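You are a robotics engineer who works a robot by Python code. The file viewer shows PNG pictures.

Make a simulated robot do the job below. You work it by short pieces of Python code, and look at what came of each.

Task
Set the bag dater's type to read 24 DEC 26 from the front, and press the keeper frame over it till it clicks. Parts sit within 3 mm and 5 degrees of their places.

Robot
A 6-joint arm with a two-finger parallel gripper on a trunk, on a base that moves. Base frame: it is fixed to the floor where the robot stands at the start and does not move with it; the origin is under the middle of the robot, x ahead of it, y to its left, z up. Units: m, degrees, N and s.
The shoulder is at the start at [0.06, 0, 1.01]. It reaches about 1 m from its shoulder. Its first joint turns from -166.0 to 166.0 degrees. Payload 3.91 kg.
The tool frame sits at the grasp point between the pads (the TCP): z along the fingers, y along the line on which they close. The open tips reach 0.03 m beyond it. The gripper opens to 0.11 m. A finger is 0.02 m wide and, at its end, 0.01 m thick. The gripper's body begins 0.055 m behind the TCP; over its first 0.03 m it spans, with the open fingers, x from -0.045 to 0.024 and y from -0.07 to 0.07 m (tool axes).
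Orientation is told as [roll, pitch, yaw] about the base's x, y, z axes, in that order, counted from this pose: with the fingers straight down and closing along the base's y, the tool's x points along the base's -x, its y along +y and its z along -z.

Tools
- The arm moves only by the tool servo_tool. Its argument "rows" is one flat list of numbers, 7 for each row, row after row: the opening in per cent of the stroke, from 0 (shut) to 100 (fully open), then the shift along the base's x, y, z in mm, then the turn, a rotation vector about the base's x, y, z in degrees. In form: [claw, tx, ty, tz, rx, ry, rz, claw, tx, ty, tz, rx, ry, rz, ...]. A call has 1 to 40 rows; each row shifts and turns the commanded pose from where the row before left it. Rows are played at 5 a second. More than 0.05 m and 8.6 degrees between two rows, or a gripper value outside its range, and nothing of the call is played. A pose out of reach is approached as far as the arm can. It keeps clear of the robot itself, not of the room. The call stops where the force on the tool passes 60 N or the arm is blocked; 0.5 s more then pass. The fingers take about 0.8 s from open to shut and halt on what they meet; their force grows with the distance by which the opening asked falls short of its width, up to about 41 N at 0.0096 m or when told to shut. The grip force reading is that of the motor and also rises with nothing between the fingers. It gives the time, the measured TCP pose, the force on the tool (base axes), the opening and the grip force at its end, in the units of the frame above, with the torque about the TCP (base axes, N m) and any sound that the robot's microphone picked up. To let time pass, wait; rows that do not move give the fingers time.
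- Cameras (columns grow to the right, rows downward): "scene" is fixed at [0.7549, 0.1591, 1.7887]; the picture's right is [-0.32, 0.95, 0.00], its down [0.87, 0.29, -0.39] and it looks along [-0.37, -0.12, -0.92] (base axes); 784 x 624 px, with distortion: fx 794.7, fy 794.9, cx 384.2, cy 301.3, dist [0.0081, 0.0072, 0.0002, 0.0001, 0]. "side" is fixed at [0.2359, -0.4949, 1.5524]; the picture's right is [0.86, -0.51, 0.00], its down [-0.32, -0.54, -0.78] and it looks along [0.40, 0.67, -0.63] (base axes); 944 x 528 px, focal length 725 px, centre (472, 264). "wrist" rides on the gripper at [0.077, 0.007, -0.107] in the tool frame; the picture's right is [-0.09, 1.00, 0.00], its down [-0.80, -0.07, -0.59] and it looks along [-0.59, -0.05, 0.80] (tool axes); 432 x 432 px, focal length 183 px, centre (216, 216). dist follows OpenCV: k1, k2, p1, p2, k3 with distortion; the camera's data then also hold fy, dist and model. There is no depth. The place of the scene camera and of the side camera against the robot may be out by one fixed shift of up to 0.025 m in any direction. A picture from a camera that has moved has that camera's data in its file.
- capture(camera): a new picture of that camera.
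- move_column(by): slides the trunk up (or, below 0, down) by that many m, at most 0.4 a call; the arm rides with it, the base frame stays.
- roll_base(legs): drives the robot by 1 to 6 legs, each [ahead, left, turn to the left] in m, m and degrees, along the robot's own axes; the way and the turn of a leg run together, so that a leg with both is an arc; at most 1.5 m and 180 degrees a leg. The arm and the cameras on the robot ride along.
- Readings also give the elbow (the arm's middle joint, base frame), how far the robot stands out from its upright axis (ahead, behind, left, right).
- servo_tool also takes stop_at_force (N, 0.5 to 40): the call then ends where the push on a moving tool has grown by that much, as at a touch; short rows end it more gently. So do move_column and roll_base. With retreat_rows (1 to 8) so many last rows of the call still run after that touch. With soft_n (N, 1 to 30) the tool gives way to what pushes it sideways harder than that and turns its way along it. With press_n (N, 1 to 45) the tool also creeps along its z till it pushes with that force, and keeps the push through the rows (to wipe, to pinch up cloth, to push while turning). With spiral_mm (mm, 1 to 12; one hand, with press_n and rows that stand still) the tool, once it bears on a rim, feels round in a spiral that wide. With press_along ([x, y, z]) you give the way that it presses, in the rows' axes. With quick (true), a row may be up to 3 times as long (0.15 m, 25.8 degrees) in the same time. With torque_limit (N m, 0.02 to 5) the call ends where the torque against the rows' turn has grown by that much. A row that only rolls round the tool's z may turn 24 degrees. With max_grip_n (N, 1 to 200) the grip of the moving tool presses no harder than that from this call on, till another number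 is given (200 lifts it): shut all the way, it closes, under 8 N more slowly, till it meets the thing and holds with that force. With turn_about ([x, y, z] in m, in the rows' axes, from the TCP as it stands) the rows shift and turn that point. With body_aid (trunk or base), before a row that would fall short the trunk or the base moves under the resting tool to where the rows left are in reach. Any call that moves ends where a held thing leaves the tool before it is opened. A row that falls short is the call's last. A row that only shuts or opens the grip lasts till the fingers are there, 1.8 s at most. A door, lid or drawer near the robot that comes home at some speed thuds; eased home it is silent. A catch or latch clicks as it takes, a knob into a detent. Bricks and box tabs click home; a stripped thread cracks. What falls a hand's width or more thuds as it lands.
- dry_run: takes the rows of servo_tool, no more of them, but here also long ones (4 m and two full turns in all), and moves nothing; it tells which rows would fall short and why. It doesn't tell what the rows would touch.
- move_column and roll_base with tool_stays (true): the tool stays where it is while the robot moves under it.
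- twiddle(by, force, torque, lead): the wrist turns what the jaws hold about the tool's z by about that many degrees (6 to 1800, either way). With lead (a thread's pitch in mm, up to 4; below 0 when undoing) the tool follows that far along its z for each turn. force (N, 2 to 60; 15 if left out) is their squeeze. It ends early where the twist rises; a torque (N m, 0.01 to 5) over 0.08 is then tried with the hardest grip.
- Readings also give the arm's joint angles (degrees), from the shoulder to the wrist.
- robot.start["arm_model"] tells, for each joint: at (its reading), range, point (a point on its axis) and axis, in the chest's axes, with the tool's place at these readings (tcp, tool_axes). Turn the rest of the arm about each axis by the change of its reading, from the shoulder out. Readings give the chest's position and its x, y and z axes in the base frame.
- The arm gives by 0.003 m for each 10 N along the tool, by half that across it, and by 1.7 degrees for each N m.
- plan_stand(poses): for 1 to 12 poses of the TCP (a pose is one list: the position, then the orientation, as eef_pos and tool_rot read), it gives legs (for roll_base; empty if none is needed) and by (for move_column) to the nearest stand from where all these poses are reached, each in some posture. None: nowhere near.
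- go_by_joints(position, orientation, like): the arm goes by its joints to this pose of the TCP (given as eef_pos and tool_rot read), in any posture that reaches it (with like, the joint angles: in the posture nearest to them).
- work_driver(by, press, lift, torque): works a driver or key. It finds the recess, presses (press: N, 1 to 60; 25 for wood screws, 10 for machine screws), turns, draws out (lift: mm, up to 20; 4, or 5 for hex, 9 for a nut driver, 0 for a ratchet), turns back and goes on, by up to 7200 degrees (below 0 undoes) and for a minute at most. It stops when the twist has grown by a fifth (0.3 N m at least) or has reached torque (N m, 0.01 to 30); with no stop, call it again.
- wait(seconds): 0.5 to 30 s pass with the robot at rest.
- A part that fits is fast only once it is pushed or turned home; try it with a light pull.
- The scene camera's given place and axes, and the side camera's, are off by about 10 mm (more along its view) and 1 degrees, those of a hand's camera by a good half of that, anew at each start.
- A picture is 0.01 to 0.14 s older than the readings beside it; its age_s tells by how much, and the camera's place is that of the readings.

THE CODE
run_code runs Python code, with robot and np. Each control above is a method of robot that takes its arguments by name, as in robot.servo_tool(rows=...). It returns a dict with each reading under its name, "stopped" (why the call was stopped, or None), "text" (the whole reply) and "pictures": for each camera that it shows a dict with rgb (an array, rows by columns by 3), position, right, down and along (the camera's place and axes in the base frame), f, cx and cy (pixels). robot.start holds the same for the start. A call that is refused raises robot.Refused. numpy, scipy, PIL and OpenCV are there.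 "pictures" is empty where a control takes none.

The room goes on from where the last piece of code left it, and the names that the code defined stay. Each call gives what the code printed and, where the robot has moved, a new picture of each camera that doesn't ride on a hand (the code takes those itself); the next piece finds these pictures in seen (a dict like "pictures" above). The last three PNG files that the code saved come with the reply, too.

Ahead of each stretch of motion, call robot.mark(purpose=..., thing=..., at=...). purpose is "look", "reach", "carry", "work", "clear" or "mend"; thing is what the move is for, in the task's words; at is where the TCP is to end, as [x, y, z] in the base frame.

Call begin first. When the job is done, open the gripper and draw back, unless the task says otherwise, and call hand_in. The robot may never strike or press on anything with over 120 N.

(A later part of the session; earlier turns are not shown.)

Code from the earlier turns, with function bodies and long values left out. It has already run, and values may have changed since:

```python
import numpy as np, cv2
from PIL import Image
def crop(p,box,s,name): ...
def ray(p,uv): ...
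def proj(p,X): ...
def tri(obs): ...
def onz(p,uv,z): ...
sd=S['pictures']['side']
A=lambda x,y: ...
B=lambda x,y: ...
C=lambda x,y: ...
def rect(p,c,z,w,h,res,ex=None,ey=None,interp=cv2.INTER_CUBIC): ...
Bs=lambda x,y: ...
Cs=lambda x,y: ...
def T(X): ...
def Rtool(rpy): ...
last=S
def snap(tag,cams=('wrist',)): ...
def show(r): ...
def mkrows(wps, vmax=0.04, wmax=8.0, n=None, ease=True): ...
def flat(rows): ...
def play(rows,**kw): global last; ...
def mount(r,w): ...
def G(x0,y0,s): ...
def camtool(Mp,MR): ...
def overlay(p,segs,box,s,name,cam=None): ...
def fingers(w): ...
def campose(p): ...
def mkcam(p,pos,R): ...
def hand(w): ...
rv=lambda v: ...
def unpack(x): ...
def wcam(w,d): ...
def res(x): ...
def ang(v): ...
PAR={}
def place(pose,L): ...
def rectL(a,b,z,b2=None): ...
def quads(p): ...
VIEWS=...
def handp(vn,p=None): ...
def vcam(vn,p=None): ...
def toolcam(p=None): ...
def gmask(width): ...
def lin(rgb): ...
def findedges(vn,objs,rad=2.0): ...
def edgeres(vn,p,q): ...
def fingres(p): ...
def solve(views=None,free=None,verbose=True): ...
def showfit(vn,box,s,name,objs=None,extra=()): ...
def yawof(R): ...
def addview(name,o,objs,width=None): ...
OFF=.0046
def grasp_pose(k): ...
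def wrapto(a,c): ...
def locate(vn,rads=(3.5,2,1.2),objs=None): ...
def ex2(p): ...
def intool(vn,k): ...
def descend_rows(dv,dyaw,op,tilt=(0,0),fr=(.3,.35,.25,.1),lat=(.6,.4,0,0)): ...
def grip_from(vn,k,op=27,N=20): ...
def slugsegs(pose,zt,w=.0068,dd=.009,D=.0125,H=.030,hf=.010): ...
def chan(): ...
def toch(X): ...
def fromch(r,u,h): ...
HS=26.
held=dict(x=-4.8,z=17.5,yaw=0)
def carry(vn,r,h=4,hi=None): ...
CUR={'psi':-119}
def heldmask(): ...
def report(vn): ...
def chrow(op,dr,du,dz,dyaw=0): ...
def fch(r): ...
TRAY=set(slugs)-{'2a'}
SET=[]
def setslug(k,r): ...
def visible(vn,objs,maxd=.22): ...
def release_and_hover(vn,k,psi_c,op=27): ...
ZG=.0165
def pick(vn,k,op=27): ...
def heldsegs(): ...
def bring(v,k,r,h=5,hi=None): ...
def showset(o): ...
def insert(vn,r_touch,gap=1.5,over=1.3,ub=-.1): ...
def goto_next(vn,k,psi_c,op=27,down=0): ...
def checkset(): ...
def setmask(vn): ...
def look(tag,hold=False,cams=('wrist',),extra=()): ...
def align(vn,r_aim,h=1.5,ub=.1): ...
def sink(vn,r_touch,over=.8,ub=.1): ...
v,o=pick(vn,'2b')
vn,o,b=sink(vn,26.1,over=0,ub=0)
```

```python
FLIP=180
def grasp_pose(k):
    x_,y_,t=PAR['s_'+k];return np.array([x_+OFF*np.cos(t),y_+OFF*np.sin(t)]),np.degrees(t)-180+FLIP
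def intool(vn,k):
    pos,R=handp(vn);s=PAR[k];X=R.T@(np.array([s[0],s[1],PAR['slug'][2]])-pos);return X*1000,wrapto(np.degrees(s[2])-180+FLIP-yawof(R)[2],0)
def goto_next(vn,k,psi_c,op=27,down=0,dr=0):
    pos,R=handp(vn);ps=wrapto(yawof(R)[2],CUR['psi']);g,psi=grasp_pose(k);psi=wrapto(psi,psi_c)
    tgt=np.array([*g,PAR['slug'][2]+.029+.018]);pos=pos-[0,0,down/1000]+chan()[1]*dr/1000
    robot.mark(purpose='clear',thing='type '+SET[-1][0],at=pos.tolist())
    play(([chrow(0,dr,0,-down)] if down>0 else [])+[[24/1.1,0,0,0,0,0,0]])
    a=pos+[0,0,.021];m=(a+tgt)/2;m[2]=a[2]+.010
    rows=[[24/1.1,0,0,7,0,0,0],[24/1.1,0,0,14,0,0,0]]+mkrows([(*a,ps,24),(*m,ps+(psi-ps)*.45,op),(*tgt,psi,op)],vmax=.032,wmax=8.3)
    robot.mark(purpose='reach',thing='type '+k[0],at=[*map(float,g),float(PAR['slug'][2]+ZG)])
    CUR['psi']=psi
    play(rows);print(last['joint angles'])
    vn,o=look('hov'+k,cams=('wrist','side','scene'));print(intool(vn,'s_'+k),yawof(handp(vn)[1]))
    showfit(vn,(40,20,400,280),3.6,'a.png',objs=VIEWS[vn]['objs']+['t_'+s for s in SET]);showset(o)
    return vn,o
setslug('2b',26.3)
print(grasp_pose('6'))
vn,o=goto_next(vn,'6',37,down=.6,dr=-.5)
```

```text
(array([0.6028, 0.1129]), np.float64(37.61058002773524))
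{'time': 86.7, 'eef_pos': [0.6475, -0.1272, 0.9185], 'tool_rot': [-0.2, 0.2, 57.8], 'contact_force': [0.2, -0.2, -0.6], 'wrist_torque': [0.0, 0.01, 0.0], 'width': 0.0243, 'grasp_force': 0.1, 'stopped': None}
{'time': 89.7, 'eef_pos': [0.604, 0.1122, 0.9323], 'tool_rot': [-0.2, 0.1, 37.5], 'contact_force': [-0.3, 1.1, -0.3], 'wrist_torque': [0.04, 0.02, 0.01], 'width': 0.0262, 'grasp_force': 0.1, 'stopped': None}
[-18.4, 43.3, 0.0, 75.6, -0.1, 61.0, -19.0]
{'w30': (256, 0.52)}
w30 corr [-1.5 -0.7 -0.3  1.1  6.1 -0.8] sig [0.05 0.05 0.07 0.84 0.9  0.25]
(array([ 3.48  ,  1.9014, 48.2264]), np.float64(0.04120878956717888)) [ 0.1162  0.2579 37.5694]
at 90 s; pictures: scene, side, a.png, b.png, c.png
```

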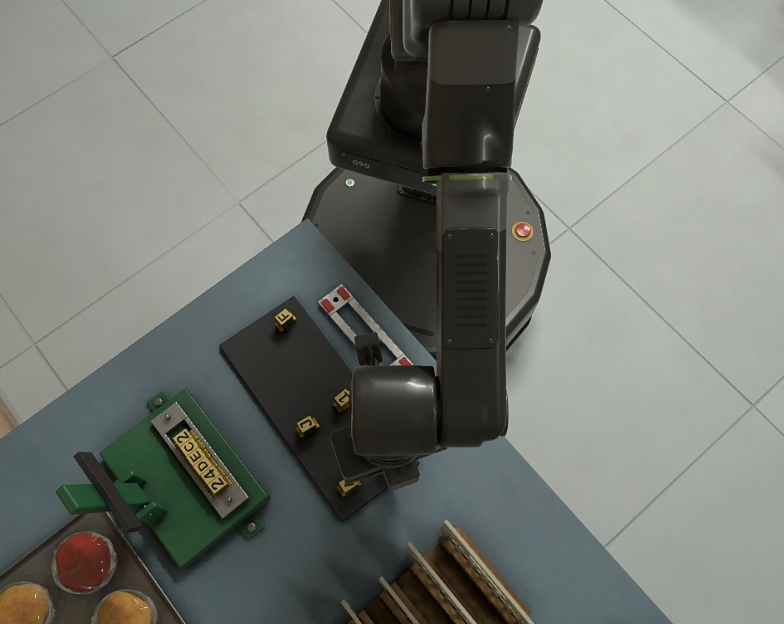

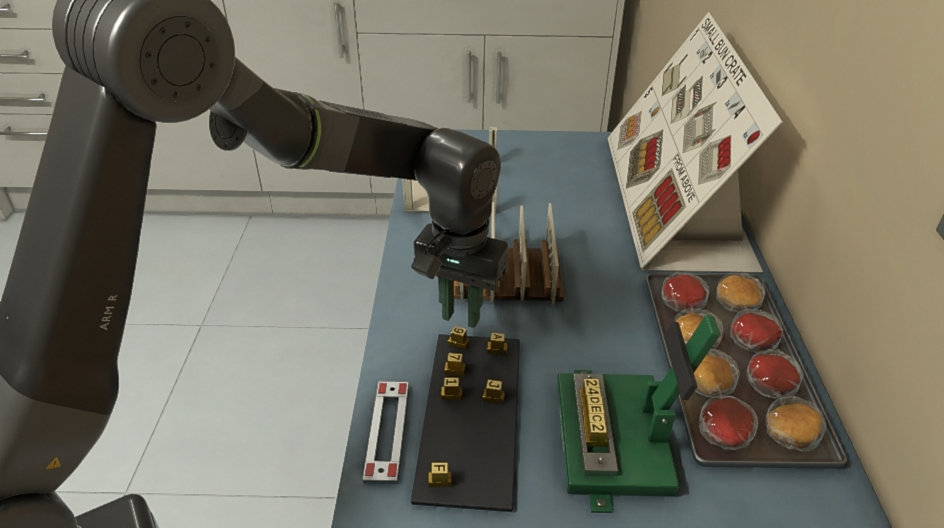

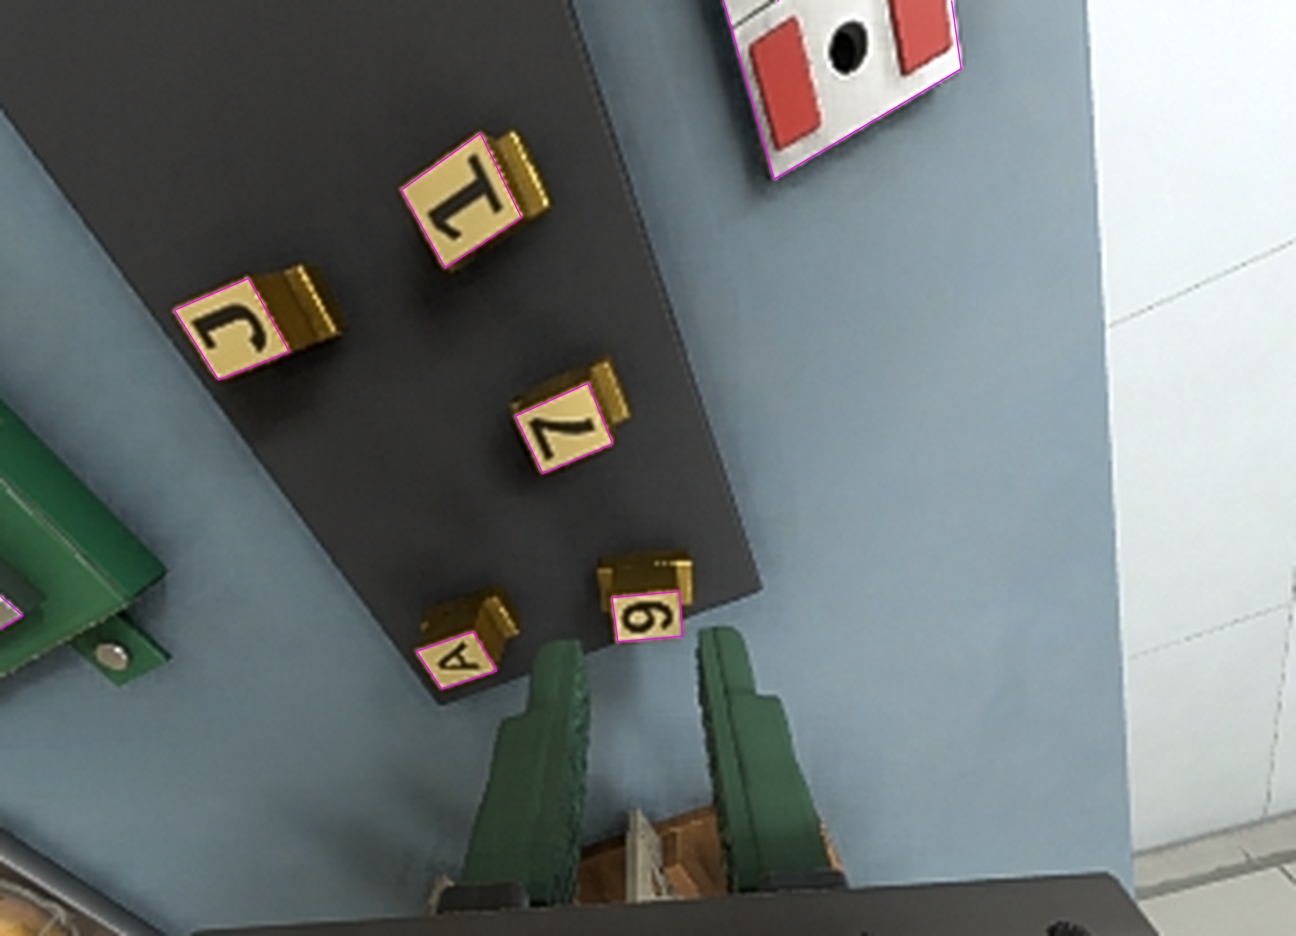

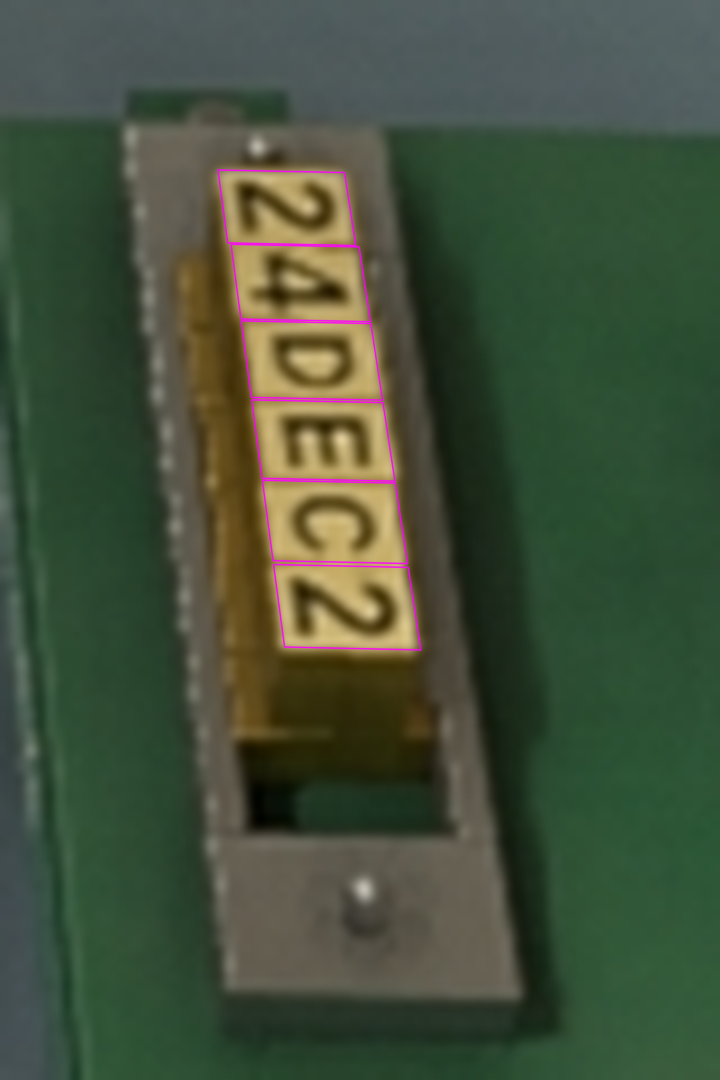

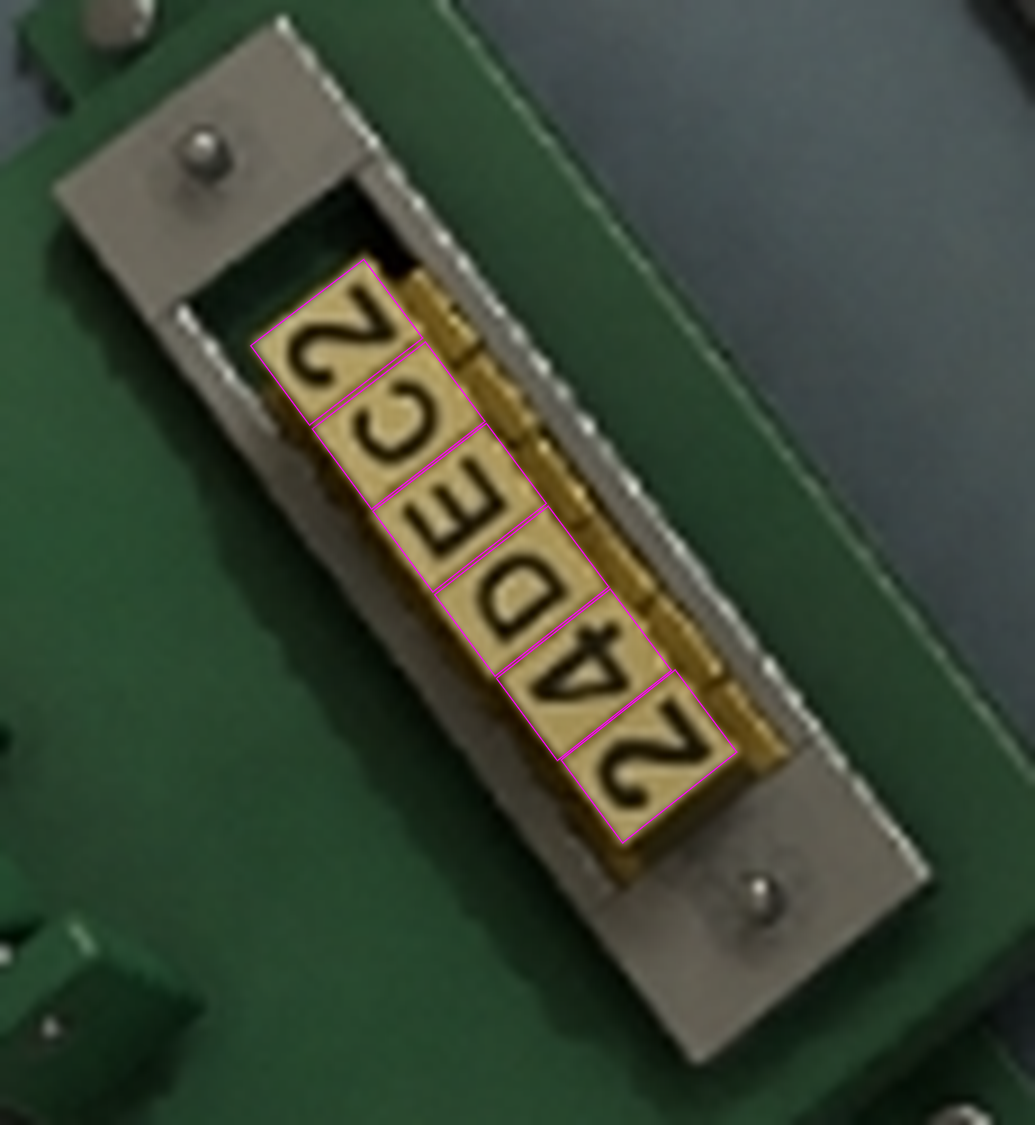

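```python
def heldmask():
    m=np.zeros((432,432),np.uint8)
    B=[(xx,yy,zz) for xx in(-.004,.013) for yy in(-.014,.014) for zz in(.015,.045)]
    cv2.fillConvexPoly(m,cv2.convexHull(np.round(proj(toolcam(),np.array(B))).astype(np.int32)),1);return cv2.dilate(m,np.ones((3,3),np.uint8))
def report(vn):
    pos,R=handp(vn);e=yawof(R)
    top=pos+R@np.array([held['x'],0,held['z']])/1000;bot=pos+R@np.array([held['x'],0,held['z']+HS])/1000
    dy=wrapto(e[2]+FLIP-chan()[3],0)
    print('top',toch(top),'bottom',toch(bot),'rot',e,'dyaw',dy);return toch(bot),dy
rows,tgt=grip_from(vn,'6',27)
robot.mark(purpose='reach',thing='type 6',at=tgt.tolist())
play(rows+[[0,0,0,0,0,0,0]],max_grip_n=20)
TRAY.discard('6')
v,o=look('grip6',hold=True)
X,dy=intool(v,'s_6');print('in hand',X,dy,yawof(handp(v)[1]))
assert .0165<last['width']<.018 and abs(X[0]-4.6)<1.1 and abs(X[1])<1.5,'odd grip'
held.update(x=X[0],z=X[2],yaw=0,k='6')
pos,R=handp(v);ps=wrapto(yawof(R)[2],CUR['psi']);pp=chan()[3]-180;dp=pp-ps
r_=43.5;end=fromch(r_+held['x'],0,4.5+HS+held['z']);top=fromch(r_+held['x'],0,24+HS+held['z'])
a=pos+[0,0,.033];m=(a+top)/2;m[2]=top[2]+.008;dz=(end-top)[2]*1000
rows=[[0,0,0,6,0,0,0],[0,0,0,13,0,0,0],[0,0,0,14,0,0,-3]]+mkrows([(*a,ps-3,0),(*m,ps+dp*.53,0),(*top,pp,0)],vmax=.03,wmax=8.3,ease=False)+[[0,0,0,dz*.2,0,0,0],[0,0,0,dz*.5,0,0,0],[0,0,0,dz*.3,0,0,0]]
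print(len(rows),robot.dry_run(rows=flat(rows))['text'])
robot.mark(purpose='carry',thing='type 6',at=fromch(41.3+held['x'],0,17.4+held['z']).tolist())
play(rows);CUR['psi']=pp;print(last['joint angles'])
vn,o=look('over6',hold=True,cams=('wrist','side'));report(vn)
pos,R=handp(vn)
showfit(vn,(150,40,280,260),6,'a.png',objs=['cho','chi']+['t_'+s for s in SET],extra=[pos+s@R.T for s in heldsegs()])
crop(o['side'],(555,380,665,490),9,'b.png')
```

```text
delta [ -0.5053   2.1377 -31.7063] 0.04120878956717888 [ 0.1162  0.2579 37.5694]
{'time': 92.3, 'eef_pos': [0.6029, 0.1138, 0.9005], 'tool_rot': [-0.2, 0.3, 37.7], 'contact_force': [0.3, 0.6, -1.0], 'wrist_torque': [-0.01, 0.0, 0.01], 'width': 0.0169, 'grasp_force': 20.2, 'stopped': None}
{'w31': (219, 0.5)}
w31 corr [-0.4 -0.8  0.2 -3.   2.7  0.5] sig [0.03 0.02 0.06 0.68 0.7  0.23]
in hand [ 4.9544 -0.7472 15.7202] -0.13194423951654244 [-0.1667  0.4869 37.7425]
25 every row is in reach
{'time': 98.5, 'eef_pos': [0.639, -0.1427, 0.9277], 'tool_rot': [-0.6, 0.0, -121.7], 'contact_force': [0.1, 0.1, -0.4], 'wrist_torque': [-0.04, -0.02, 0.0], 'width': 0.0169, 'grasp_force': 19.7, 'stopped': None}
[7.6, 48.4, 0.0, 66.8, 0.1, 65.1, 114.0]
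{'w32': (136, 0.65)}
w32 corr [ 1.8 -0.   1.4  1.  -0.5  2.4] sig [0.07 0.06 0.21 1.18 0.76 0.35]
top [42.4342  0.3173 29.7074] bottom [42.4231  0.0923  3.7084] rot [  -0.4956    0.0287 -121.5702] dyaw 0.49764210148208576
at 98 s; pictures: scene, side, a.png, b.png
```

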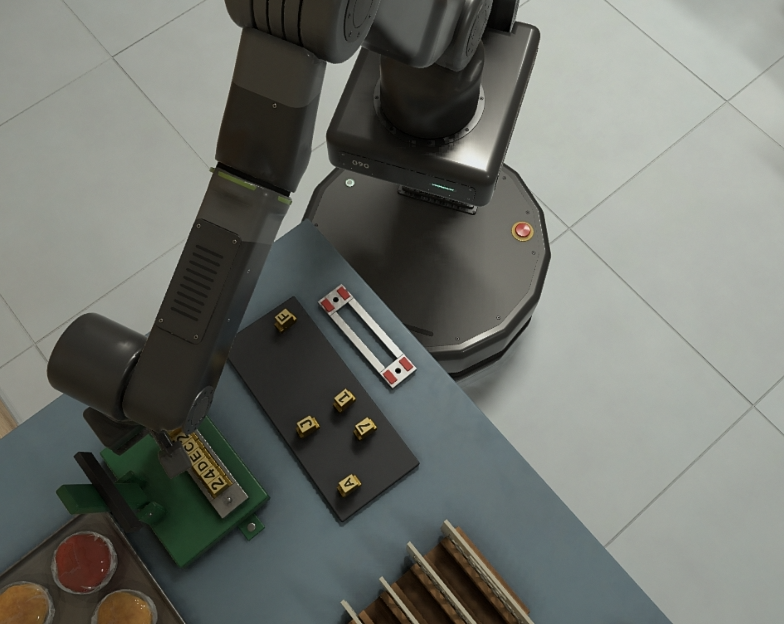

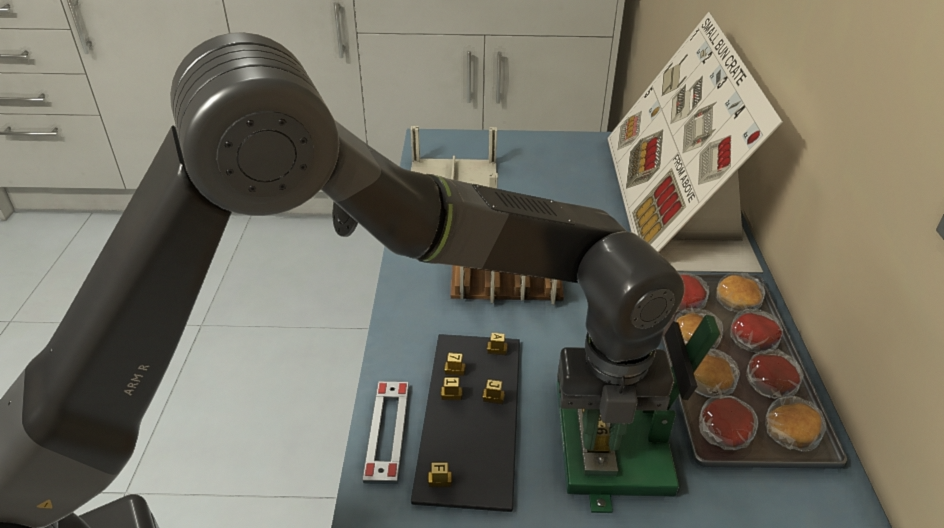

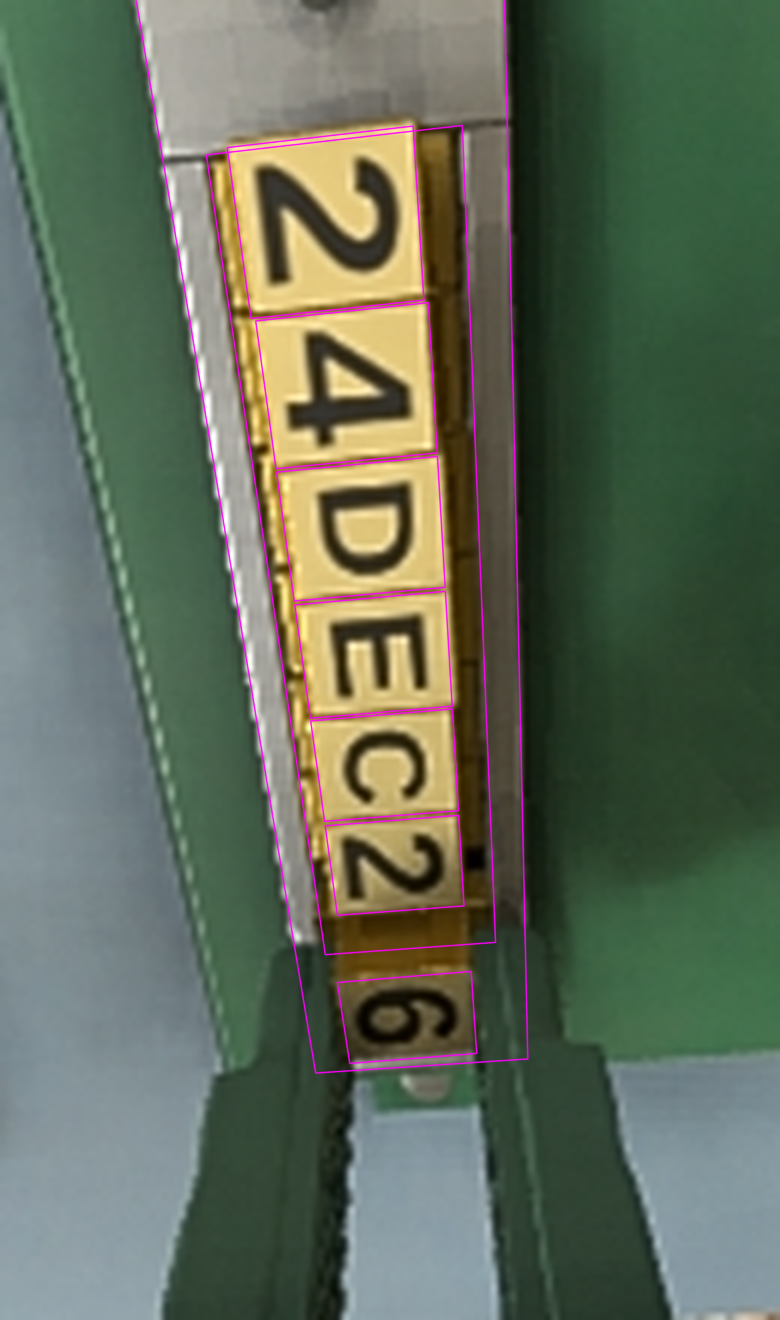

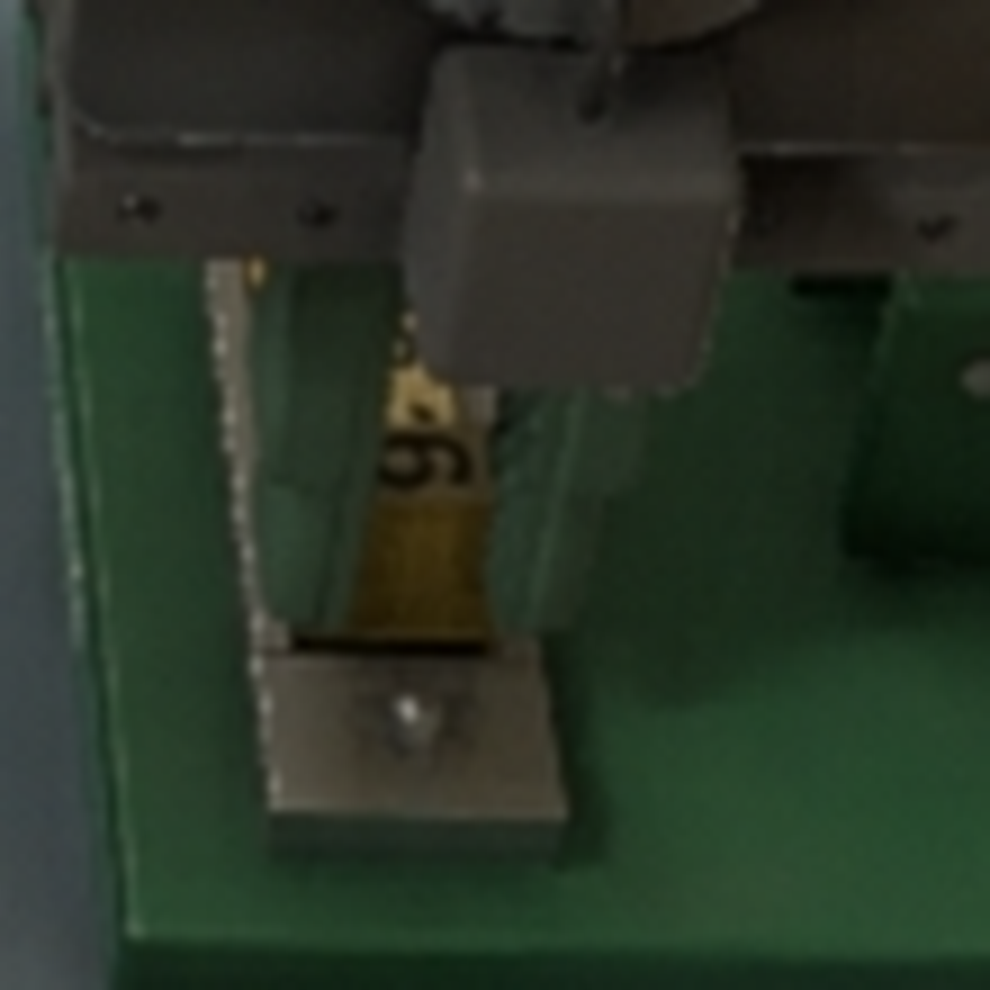

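```python
r=play([chrow(0,-.9,0,-.8,-.35),chrow(0,-.4,0,-1.6),chrow(0,0,0,-2.2),chrow(0,0,0,-3),chrow(0,0,0,-2.8),chrow(0,0,0,-1.6)],stop_at_force=2.5);print(fch(r))
vn,o=look('set6',hold=True,cams=('wrist','side'));b,dy=report(vn)
pos,R=handp(vn)
showfit(vn,(150,20,280,240),6,'a.png',objs=['cho','chi']+['t_'+s for s in SET],extra=[pos+s@R.T for s in heldsegs()])
crop(o['side'],(555,380,665,490),9,'b.png')
```

```text
{'time': 99.9, 'eef_pos': [0.6397, -0.1406, 0.9164], 'tool_rot': [-0.2, 0.3, -122.2], 'contact_force': [0.5, 0.4, -1.0], 'wrist_torque': [0.02, 0.0, 0.03], 'width': 0.0169, 'grasp_force': 19.5, 'stopped': None}
[-0.6  0.2 -1. ]
{'w33': (113, 0.65)}
w33 corr [-0.3  1.1 -0.5  2.2 -0.7  1.1] sig [0.05 0.06 0.16 1.08 0.59 0.34]
top [40.7775  0.0026 18.9569] bottom [40.617  -0.0943 -7.0424] rot [  -0.2135    0.3536 -122.0752] dyaw -0.007398242625470175
at 100 s; pictures: scene, side, a.png, b.png
```

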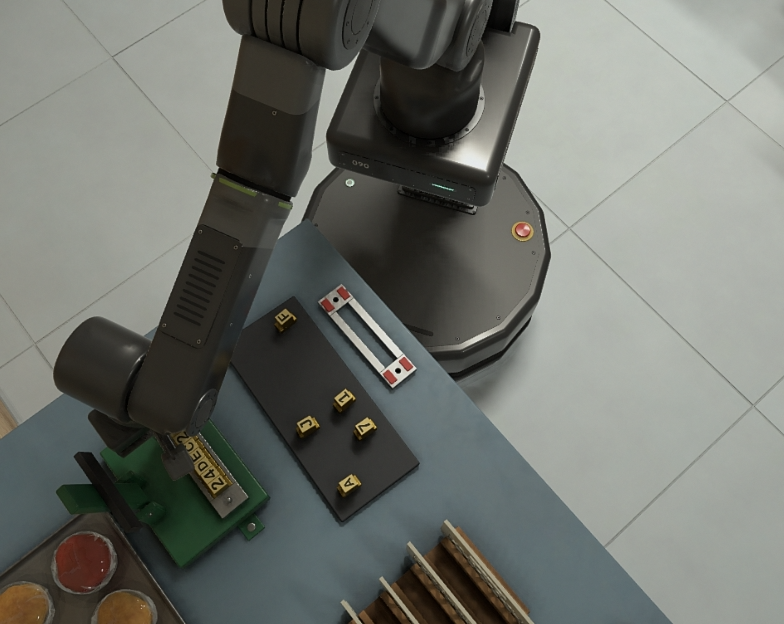

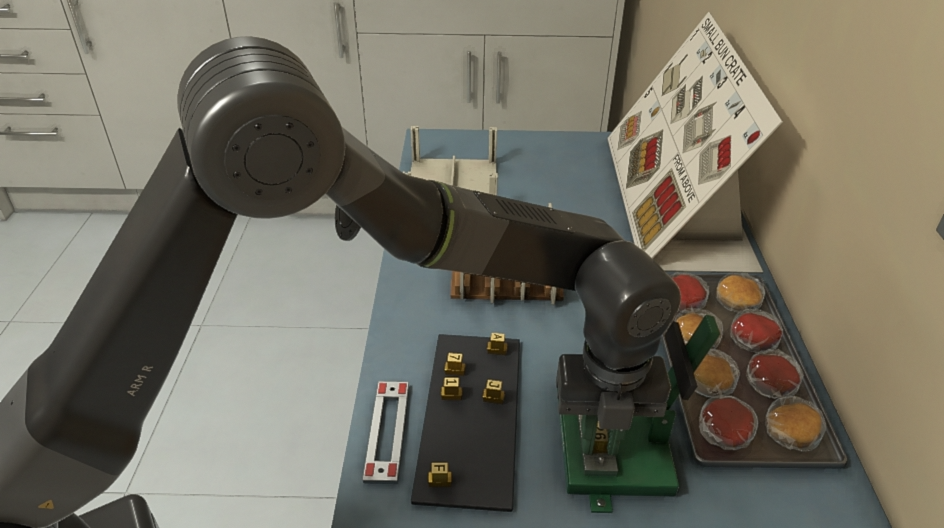

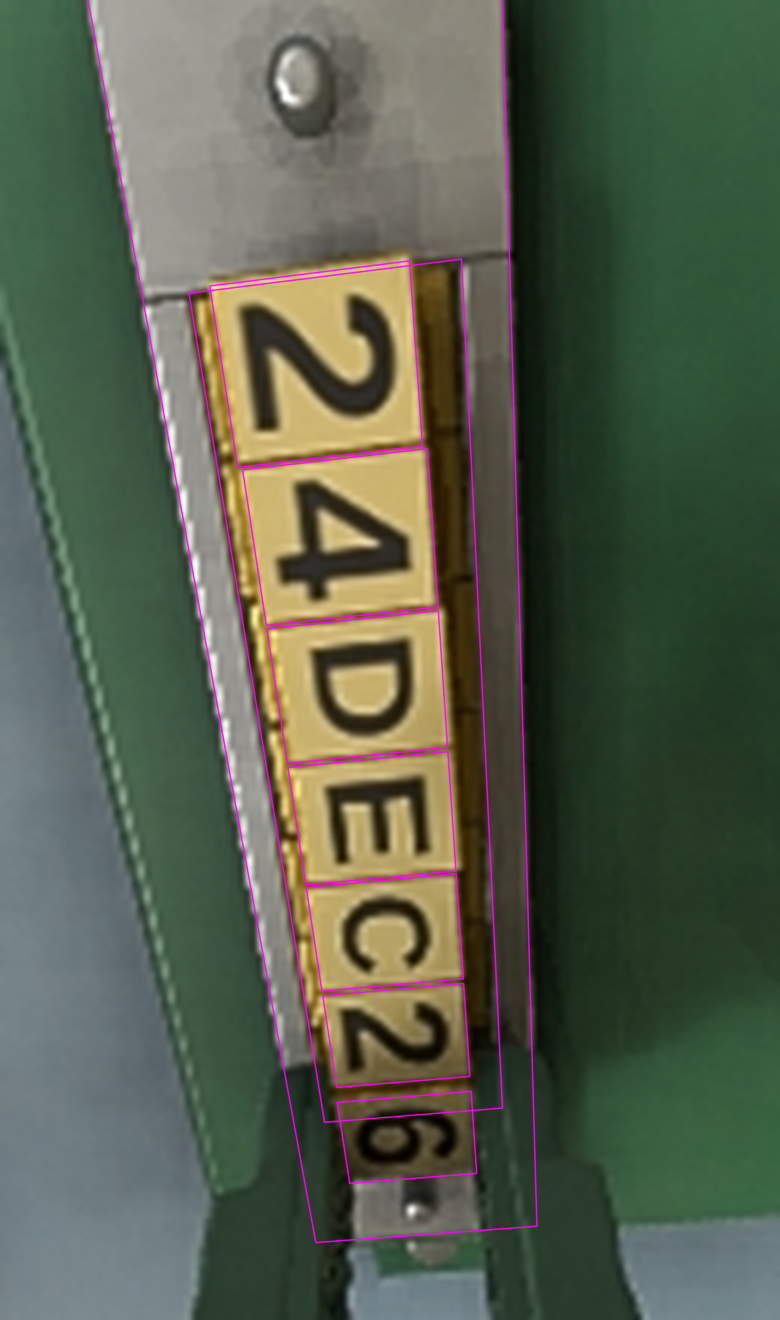

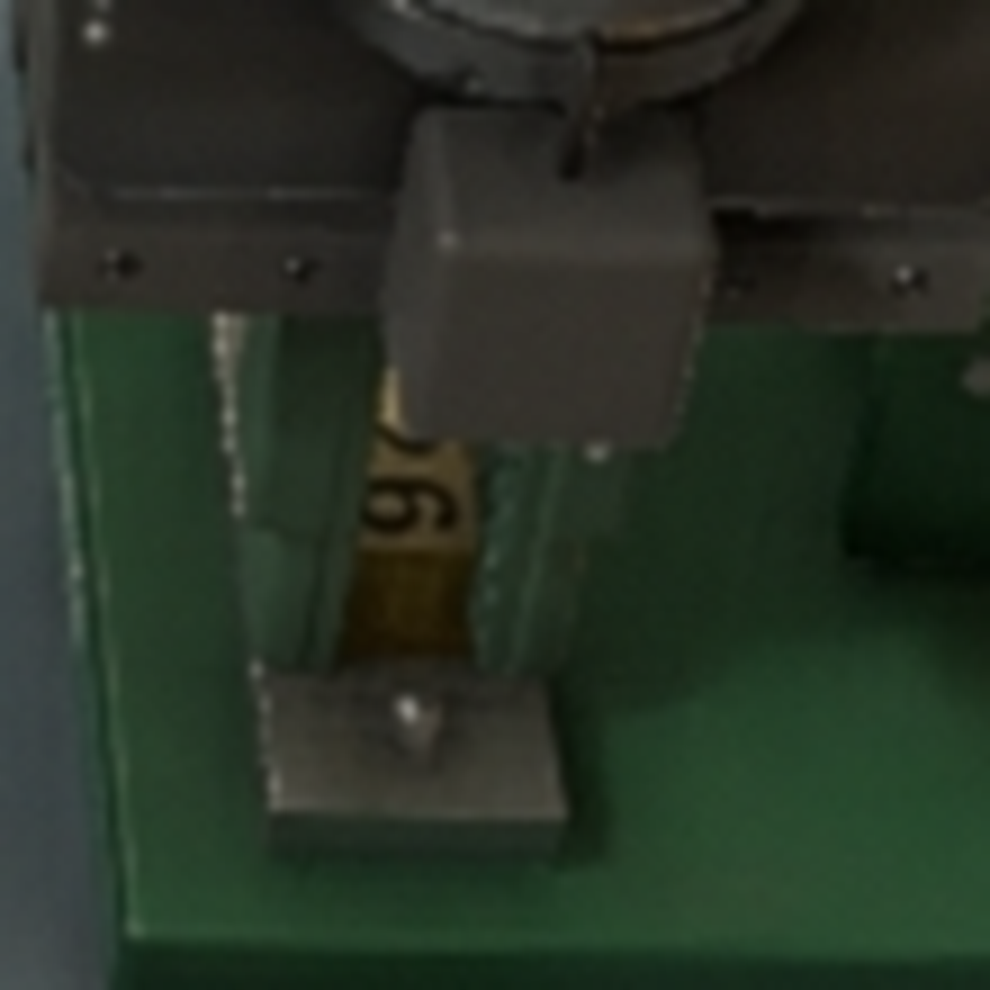

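```python
for v in VIEWS:
    if VIEWS[v]['kind']=='w' and len(VIEWS[v].get('e',[]))>0: pass
solve(views=['sc','sd','w1','w2','w3','w4','w8','w9','w12','w16','w21','w22','w26','w27','w30','w31','w32','w33'],free=['kp','kpd'])
print(PAR['kp'],PAR['kpd'],np.degrees(PAR['kp'][2]),PAR['chd'])
def circ(c,r,z): 
    t=np.linspace(0,2*np.pi,25);return [(c[0]+r*np.cos(a),c[1]+r*np.sin(a),z) for a in t]
def kpsegs(pose,zt,th=.006,hr=.062):
    a,b,c,e,_=PAR['kpd'];out=[]
    for L in(rectL(a,b,zt),rectL(a,b,zt-th),rectL(c,e,zt),rectL(c,e,zt-th)):
        q=place(pose,L);out.append(np.r_[q,q[:1]])
    for s in(-1,1): out.append(place(pose,circ((s*hr,0),.003,zt)))
    return out
def pinsegs(hr=.062,h=.009):
    z=PAR['chd'][4];return [place(PAR['ch'],circ((s*hr,0),.0025,z+dz)) for s in(-1,1) for dz in(0,h-.0025)]
overlay(VIEWS['w26']['p'],kpsegs(PAR['kp'],PAR['kpd'][4]),(55,10,185,120),10,'a.png',vcam('w26'))
overlay(sd,kpsegs(PAR['kp'],PAR['kpd'][4]),(350,372,420,492),10,'b.png',vcam('sd'))
ims=[]
for vv,s in(('w16',1),('w26',-1),('w3',-1),('w33',-1),('w4',1),('w21',1)):
    uv=proj(vcam(vv),place(PAR['ch'],[(s*.062,0,PAR['chd'][4]+.004)]))[0].round().astype(int)
    overlay(VIEWS[vv]['p'],pinsegs(),(uv[0]-14,uv[1]-14,uv[0]+14,uv[1]+14),15,'t.png',vcam(vv));ims.append(np.array(Image.open('t.png')))
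Image.fromarray(np.vstack([np.hstack(ims[:3]),np.hstack(ims[3:])])).save('c.png')
import os;os.remove('t.png')
```

```text
{'sc': (490, 0.28), 'sd': (440, 0.49), 'w1': (313, 0.48), 'w2': (246, 0.46), 'w3': (200, 0.6), 'w4': (313, 0.49), 'w8': (481, 0.62), 'w9': (428, 0.7), 'w12': (367, 0.69), 'w16': (192, 0.7), 'w21': (297, 0.54), 'w22': (232, 0.49), 'w26': (266, 0.52), 'w27': (216, 0.53), 'w30': (256, 0.53), 'w31': (219, 0.51), 'w32': (136, 0.65), 'w33': (113, 0.65)}
[ 0.4521  0.0312 -2.1284] [0.0746 0.0195 0.0498 0.0102 0.8582] -121.94867884230091 [0.0728 0.0182 0.0494 0.0135 0.8822]
at 100 s; pictures: a.png, b.png, c.png
```

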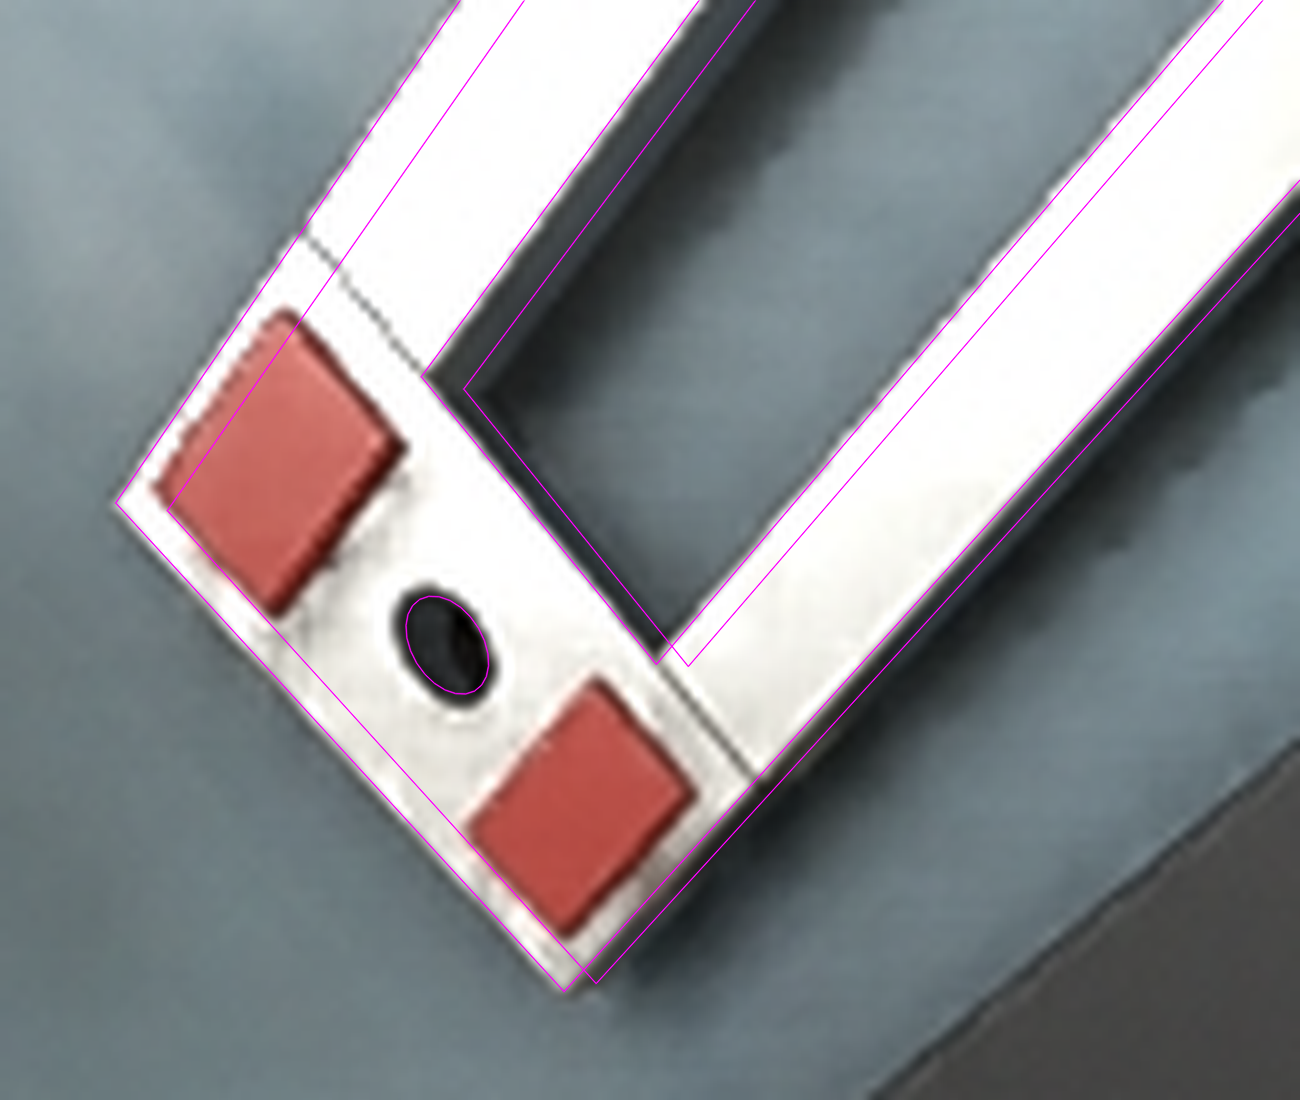

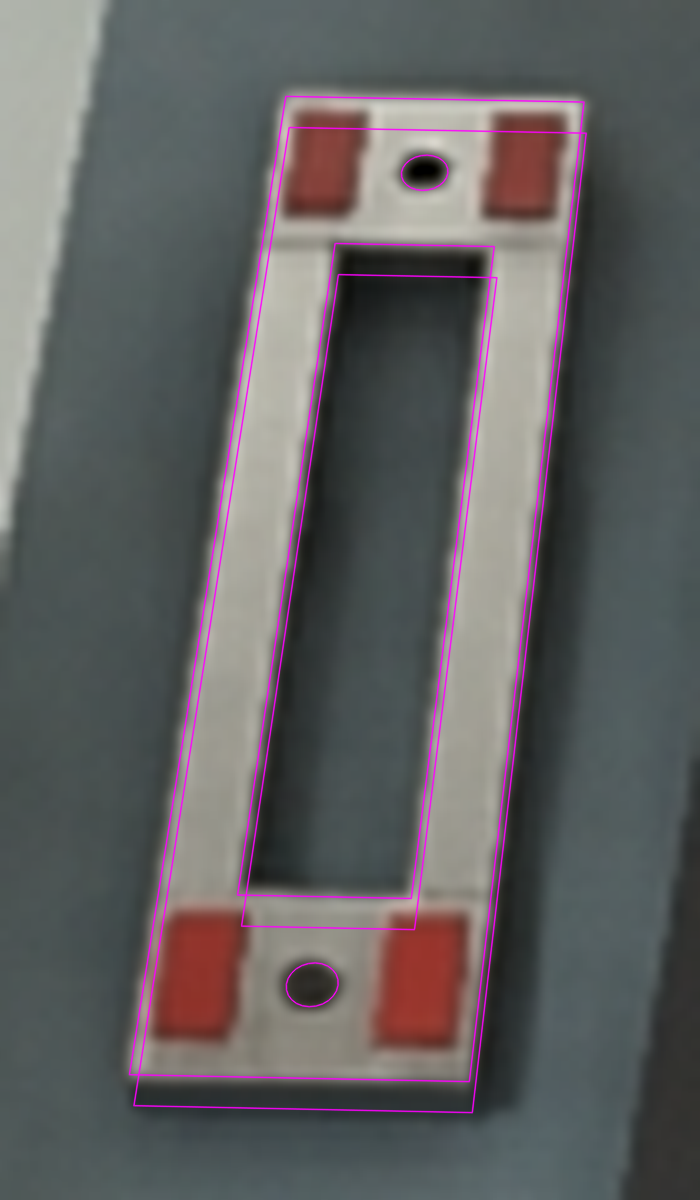

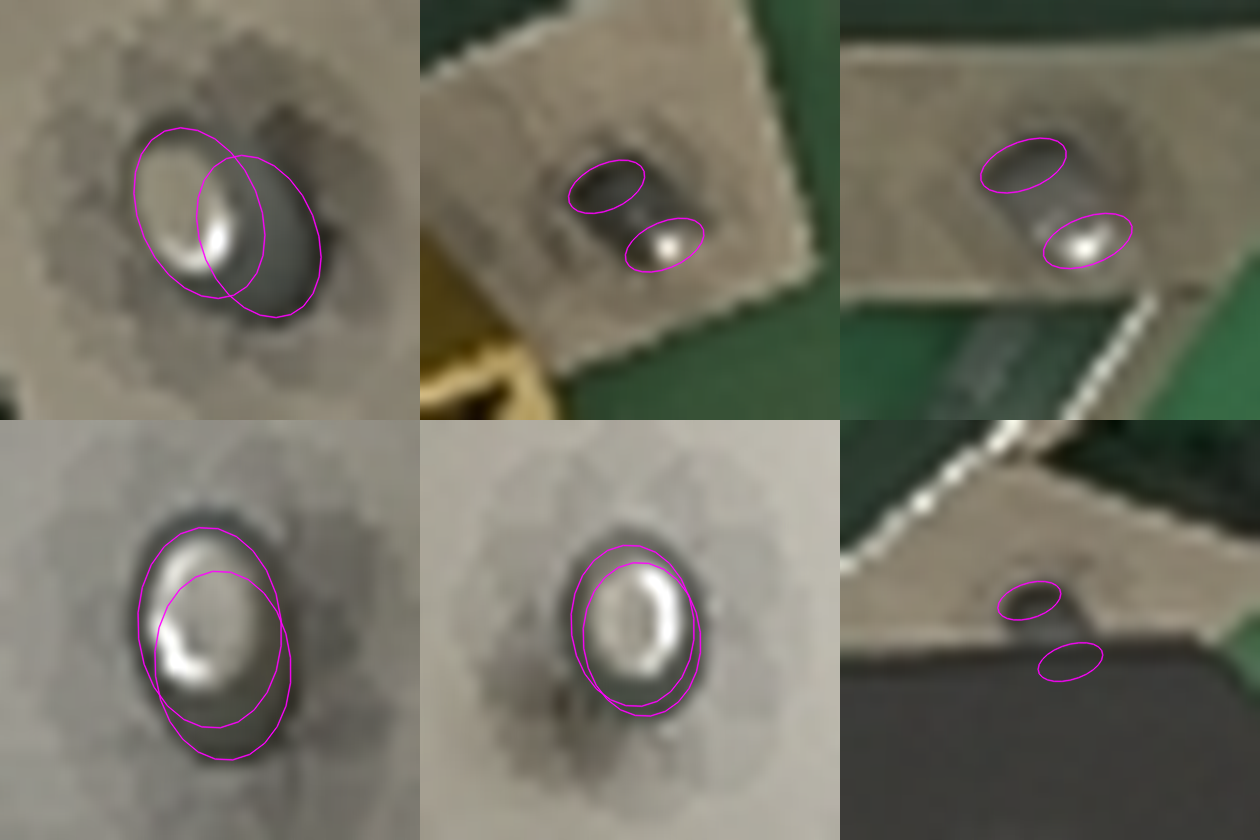

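```python
setslug('6',40.9)
pos,R=handp(vn);ps=wrapto(yawof(R)[2],CUR['psi']);pos=pos-[0,0,.0012]
robot.mark(purpose='clear',thing='type 6',at=pos.tolist())
play([chrow(0,.2,0,-1.2),[24/1.1,0,0,0,0,0,0]])
kx,ky,kt=PAR['kp'];psi=np.degrees(kt);ZK=PAR['kpd'][4]
tgt=np.array([kx,ky,ZK+.029+.022]);a=pos+[0,0,.021];m=a+(tgt-a)*.62;m[2]=.946
rows=[[24/1.1,0,0,7,0,0,0],[24/1.1,0,0,14,0,0,0]]+mkrows([(*a,ps,24),(*m,psi,48),(*tgt,psi,51)],vmax=.034)
robot.mark(purpose='reach',thing='keeper frame',at=[float(kx),float(ky),float(ZK+.023)])
play(rows);CUR['psi']=psi;print(last['joint angles'])
vn,o=look('hovK',cams=('wrist','side','scene'))
pos,R=handp(vn);print(R.T@(np.array([kx,ky,ZK])-pos)*1000,yawof(R),psi)
showfit(vn,(60,20,380,280),4,'a.png');showset(o)
```

```text
{'time': 100.8, 'eef_pos': [0.6396, -0.1415, 0.9151], 'tool_rot': [-0.2, 0.3, -122.2], 'contact_force': [-0.5, 0.1, -0.1], 'wrist_torque': [-0.02, -0.05, 0.02], 'width': 0.0243, 'grasp_force': 0.1, 'stopped': None}
{'time': 104.4, 'eef_pos': [0.4489, 0.0318, 0.9075], 'tool_rot': [-0.2, 0.2, -122.2], 'contact_force': [0.1, -0.3, 1.2], 'wrist_torque': [-0.04, 0.03, 0.01], 'width': 0.0506, 'grasp_force': 0.0, 'stopped': None}
[-13.9, 29.9, 0.0, 106.1, 0.4, 43.9, 135.8]
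{'w34': (244, 0.74)}
w34 corr [ 1.6  0.1  0.5 -1.3 -0.6 -0.4] sig [0.04 0.05 0.07 0.89 0.72 0.4 ]
[ 2.0499  0.1484 49.9486] [  -0.1829    0.0777 -122.0898] -121.94867884230091
at 104 s; pictures: scene, side, a.png, b.png, c.png
```

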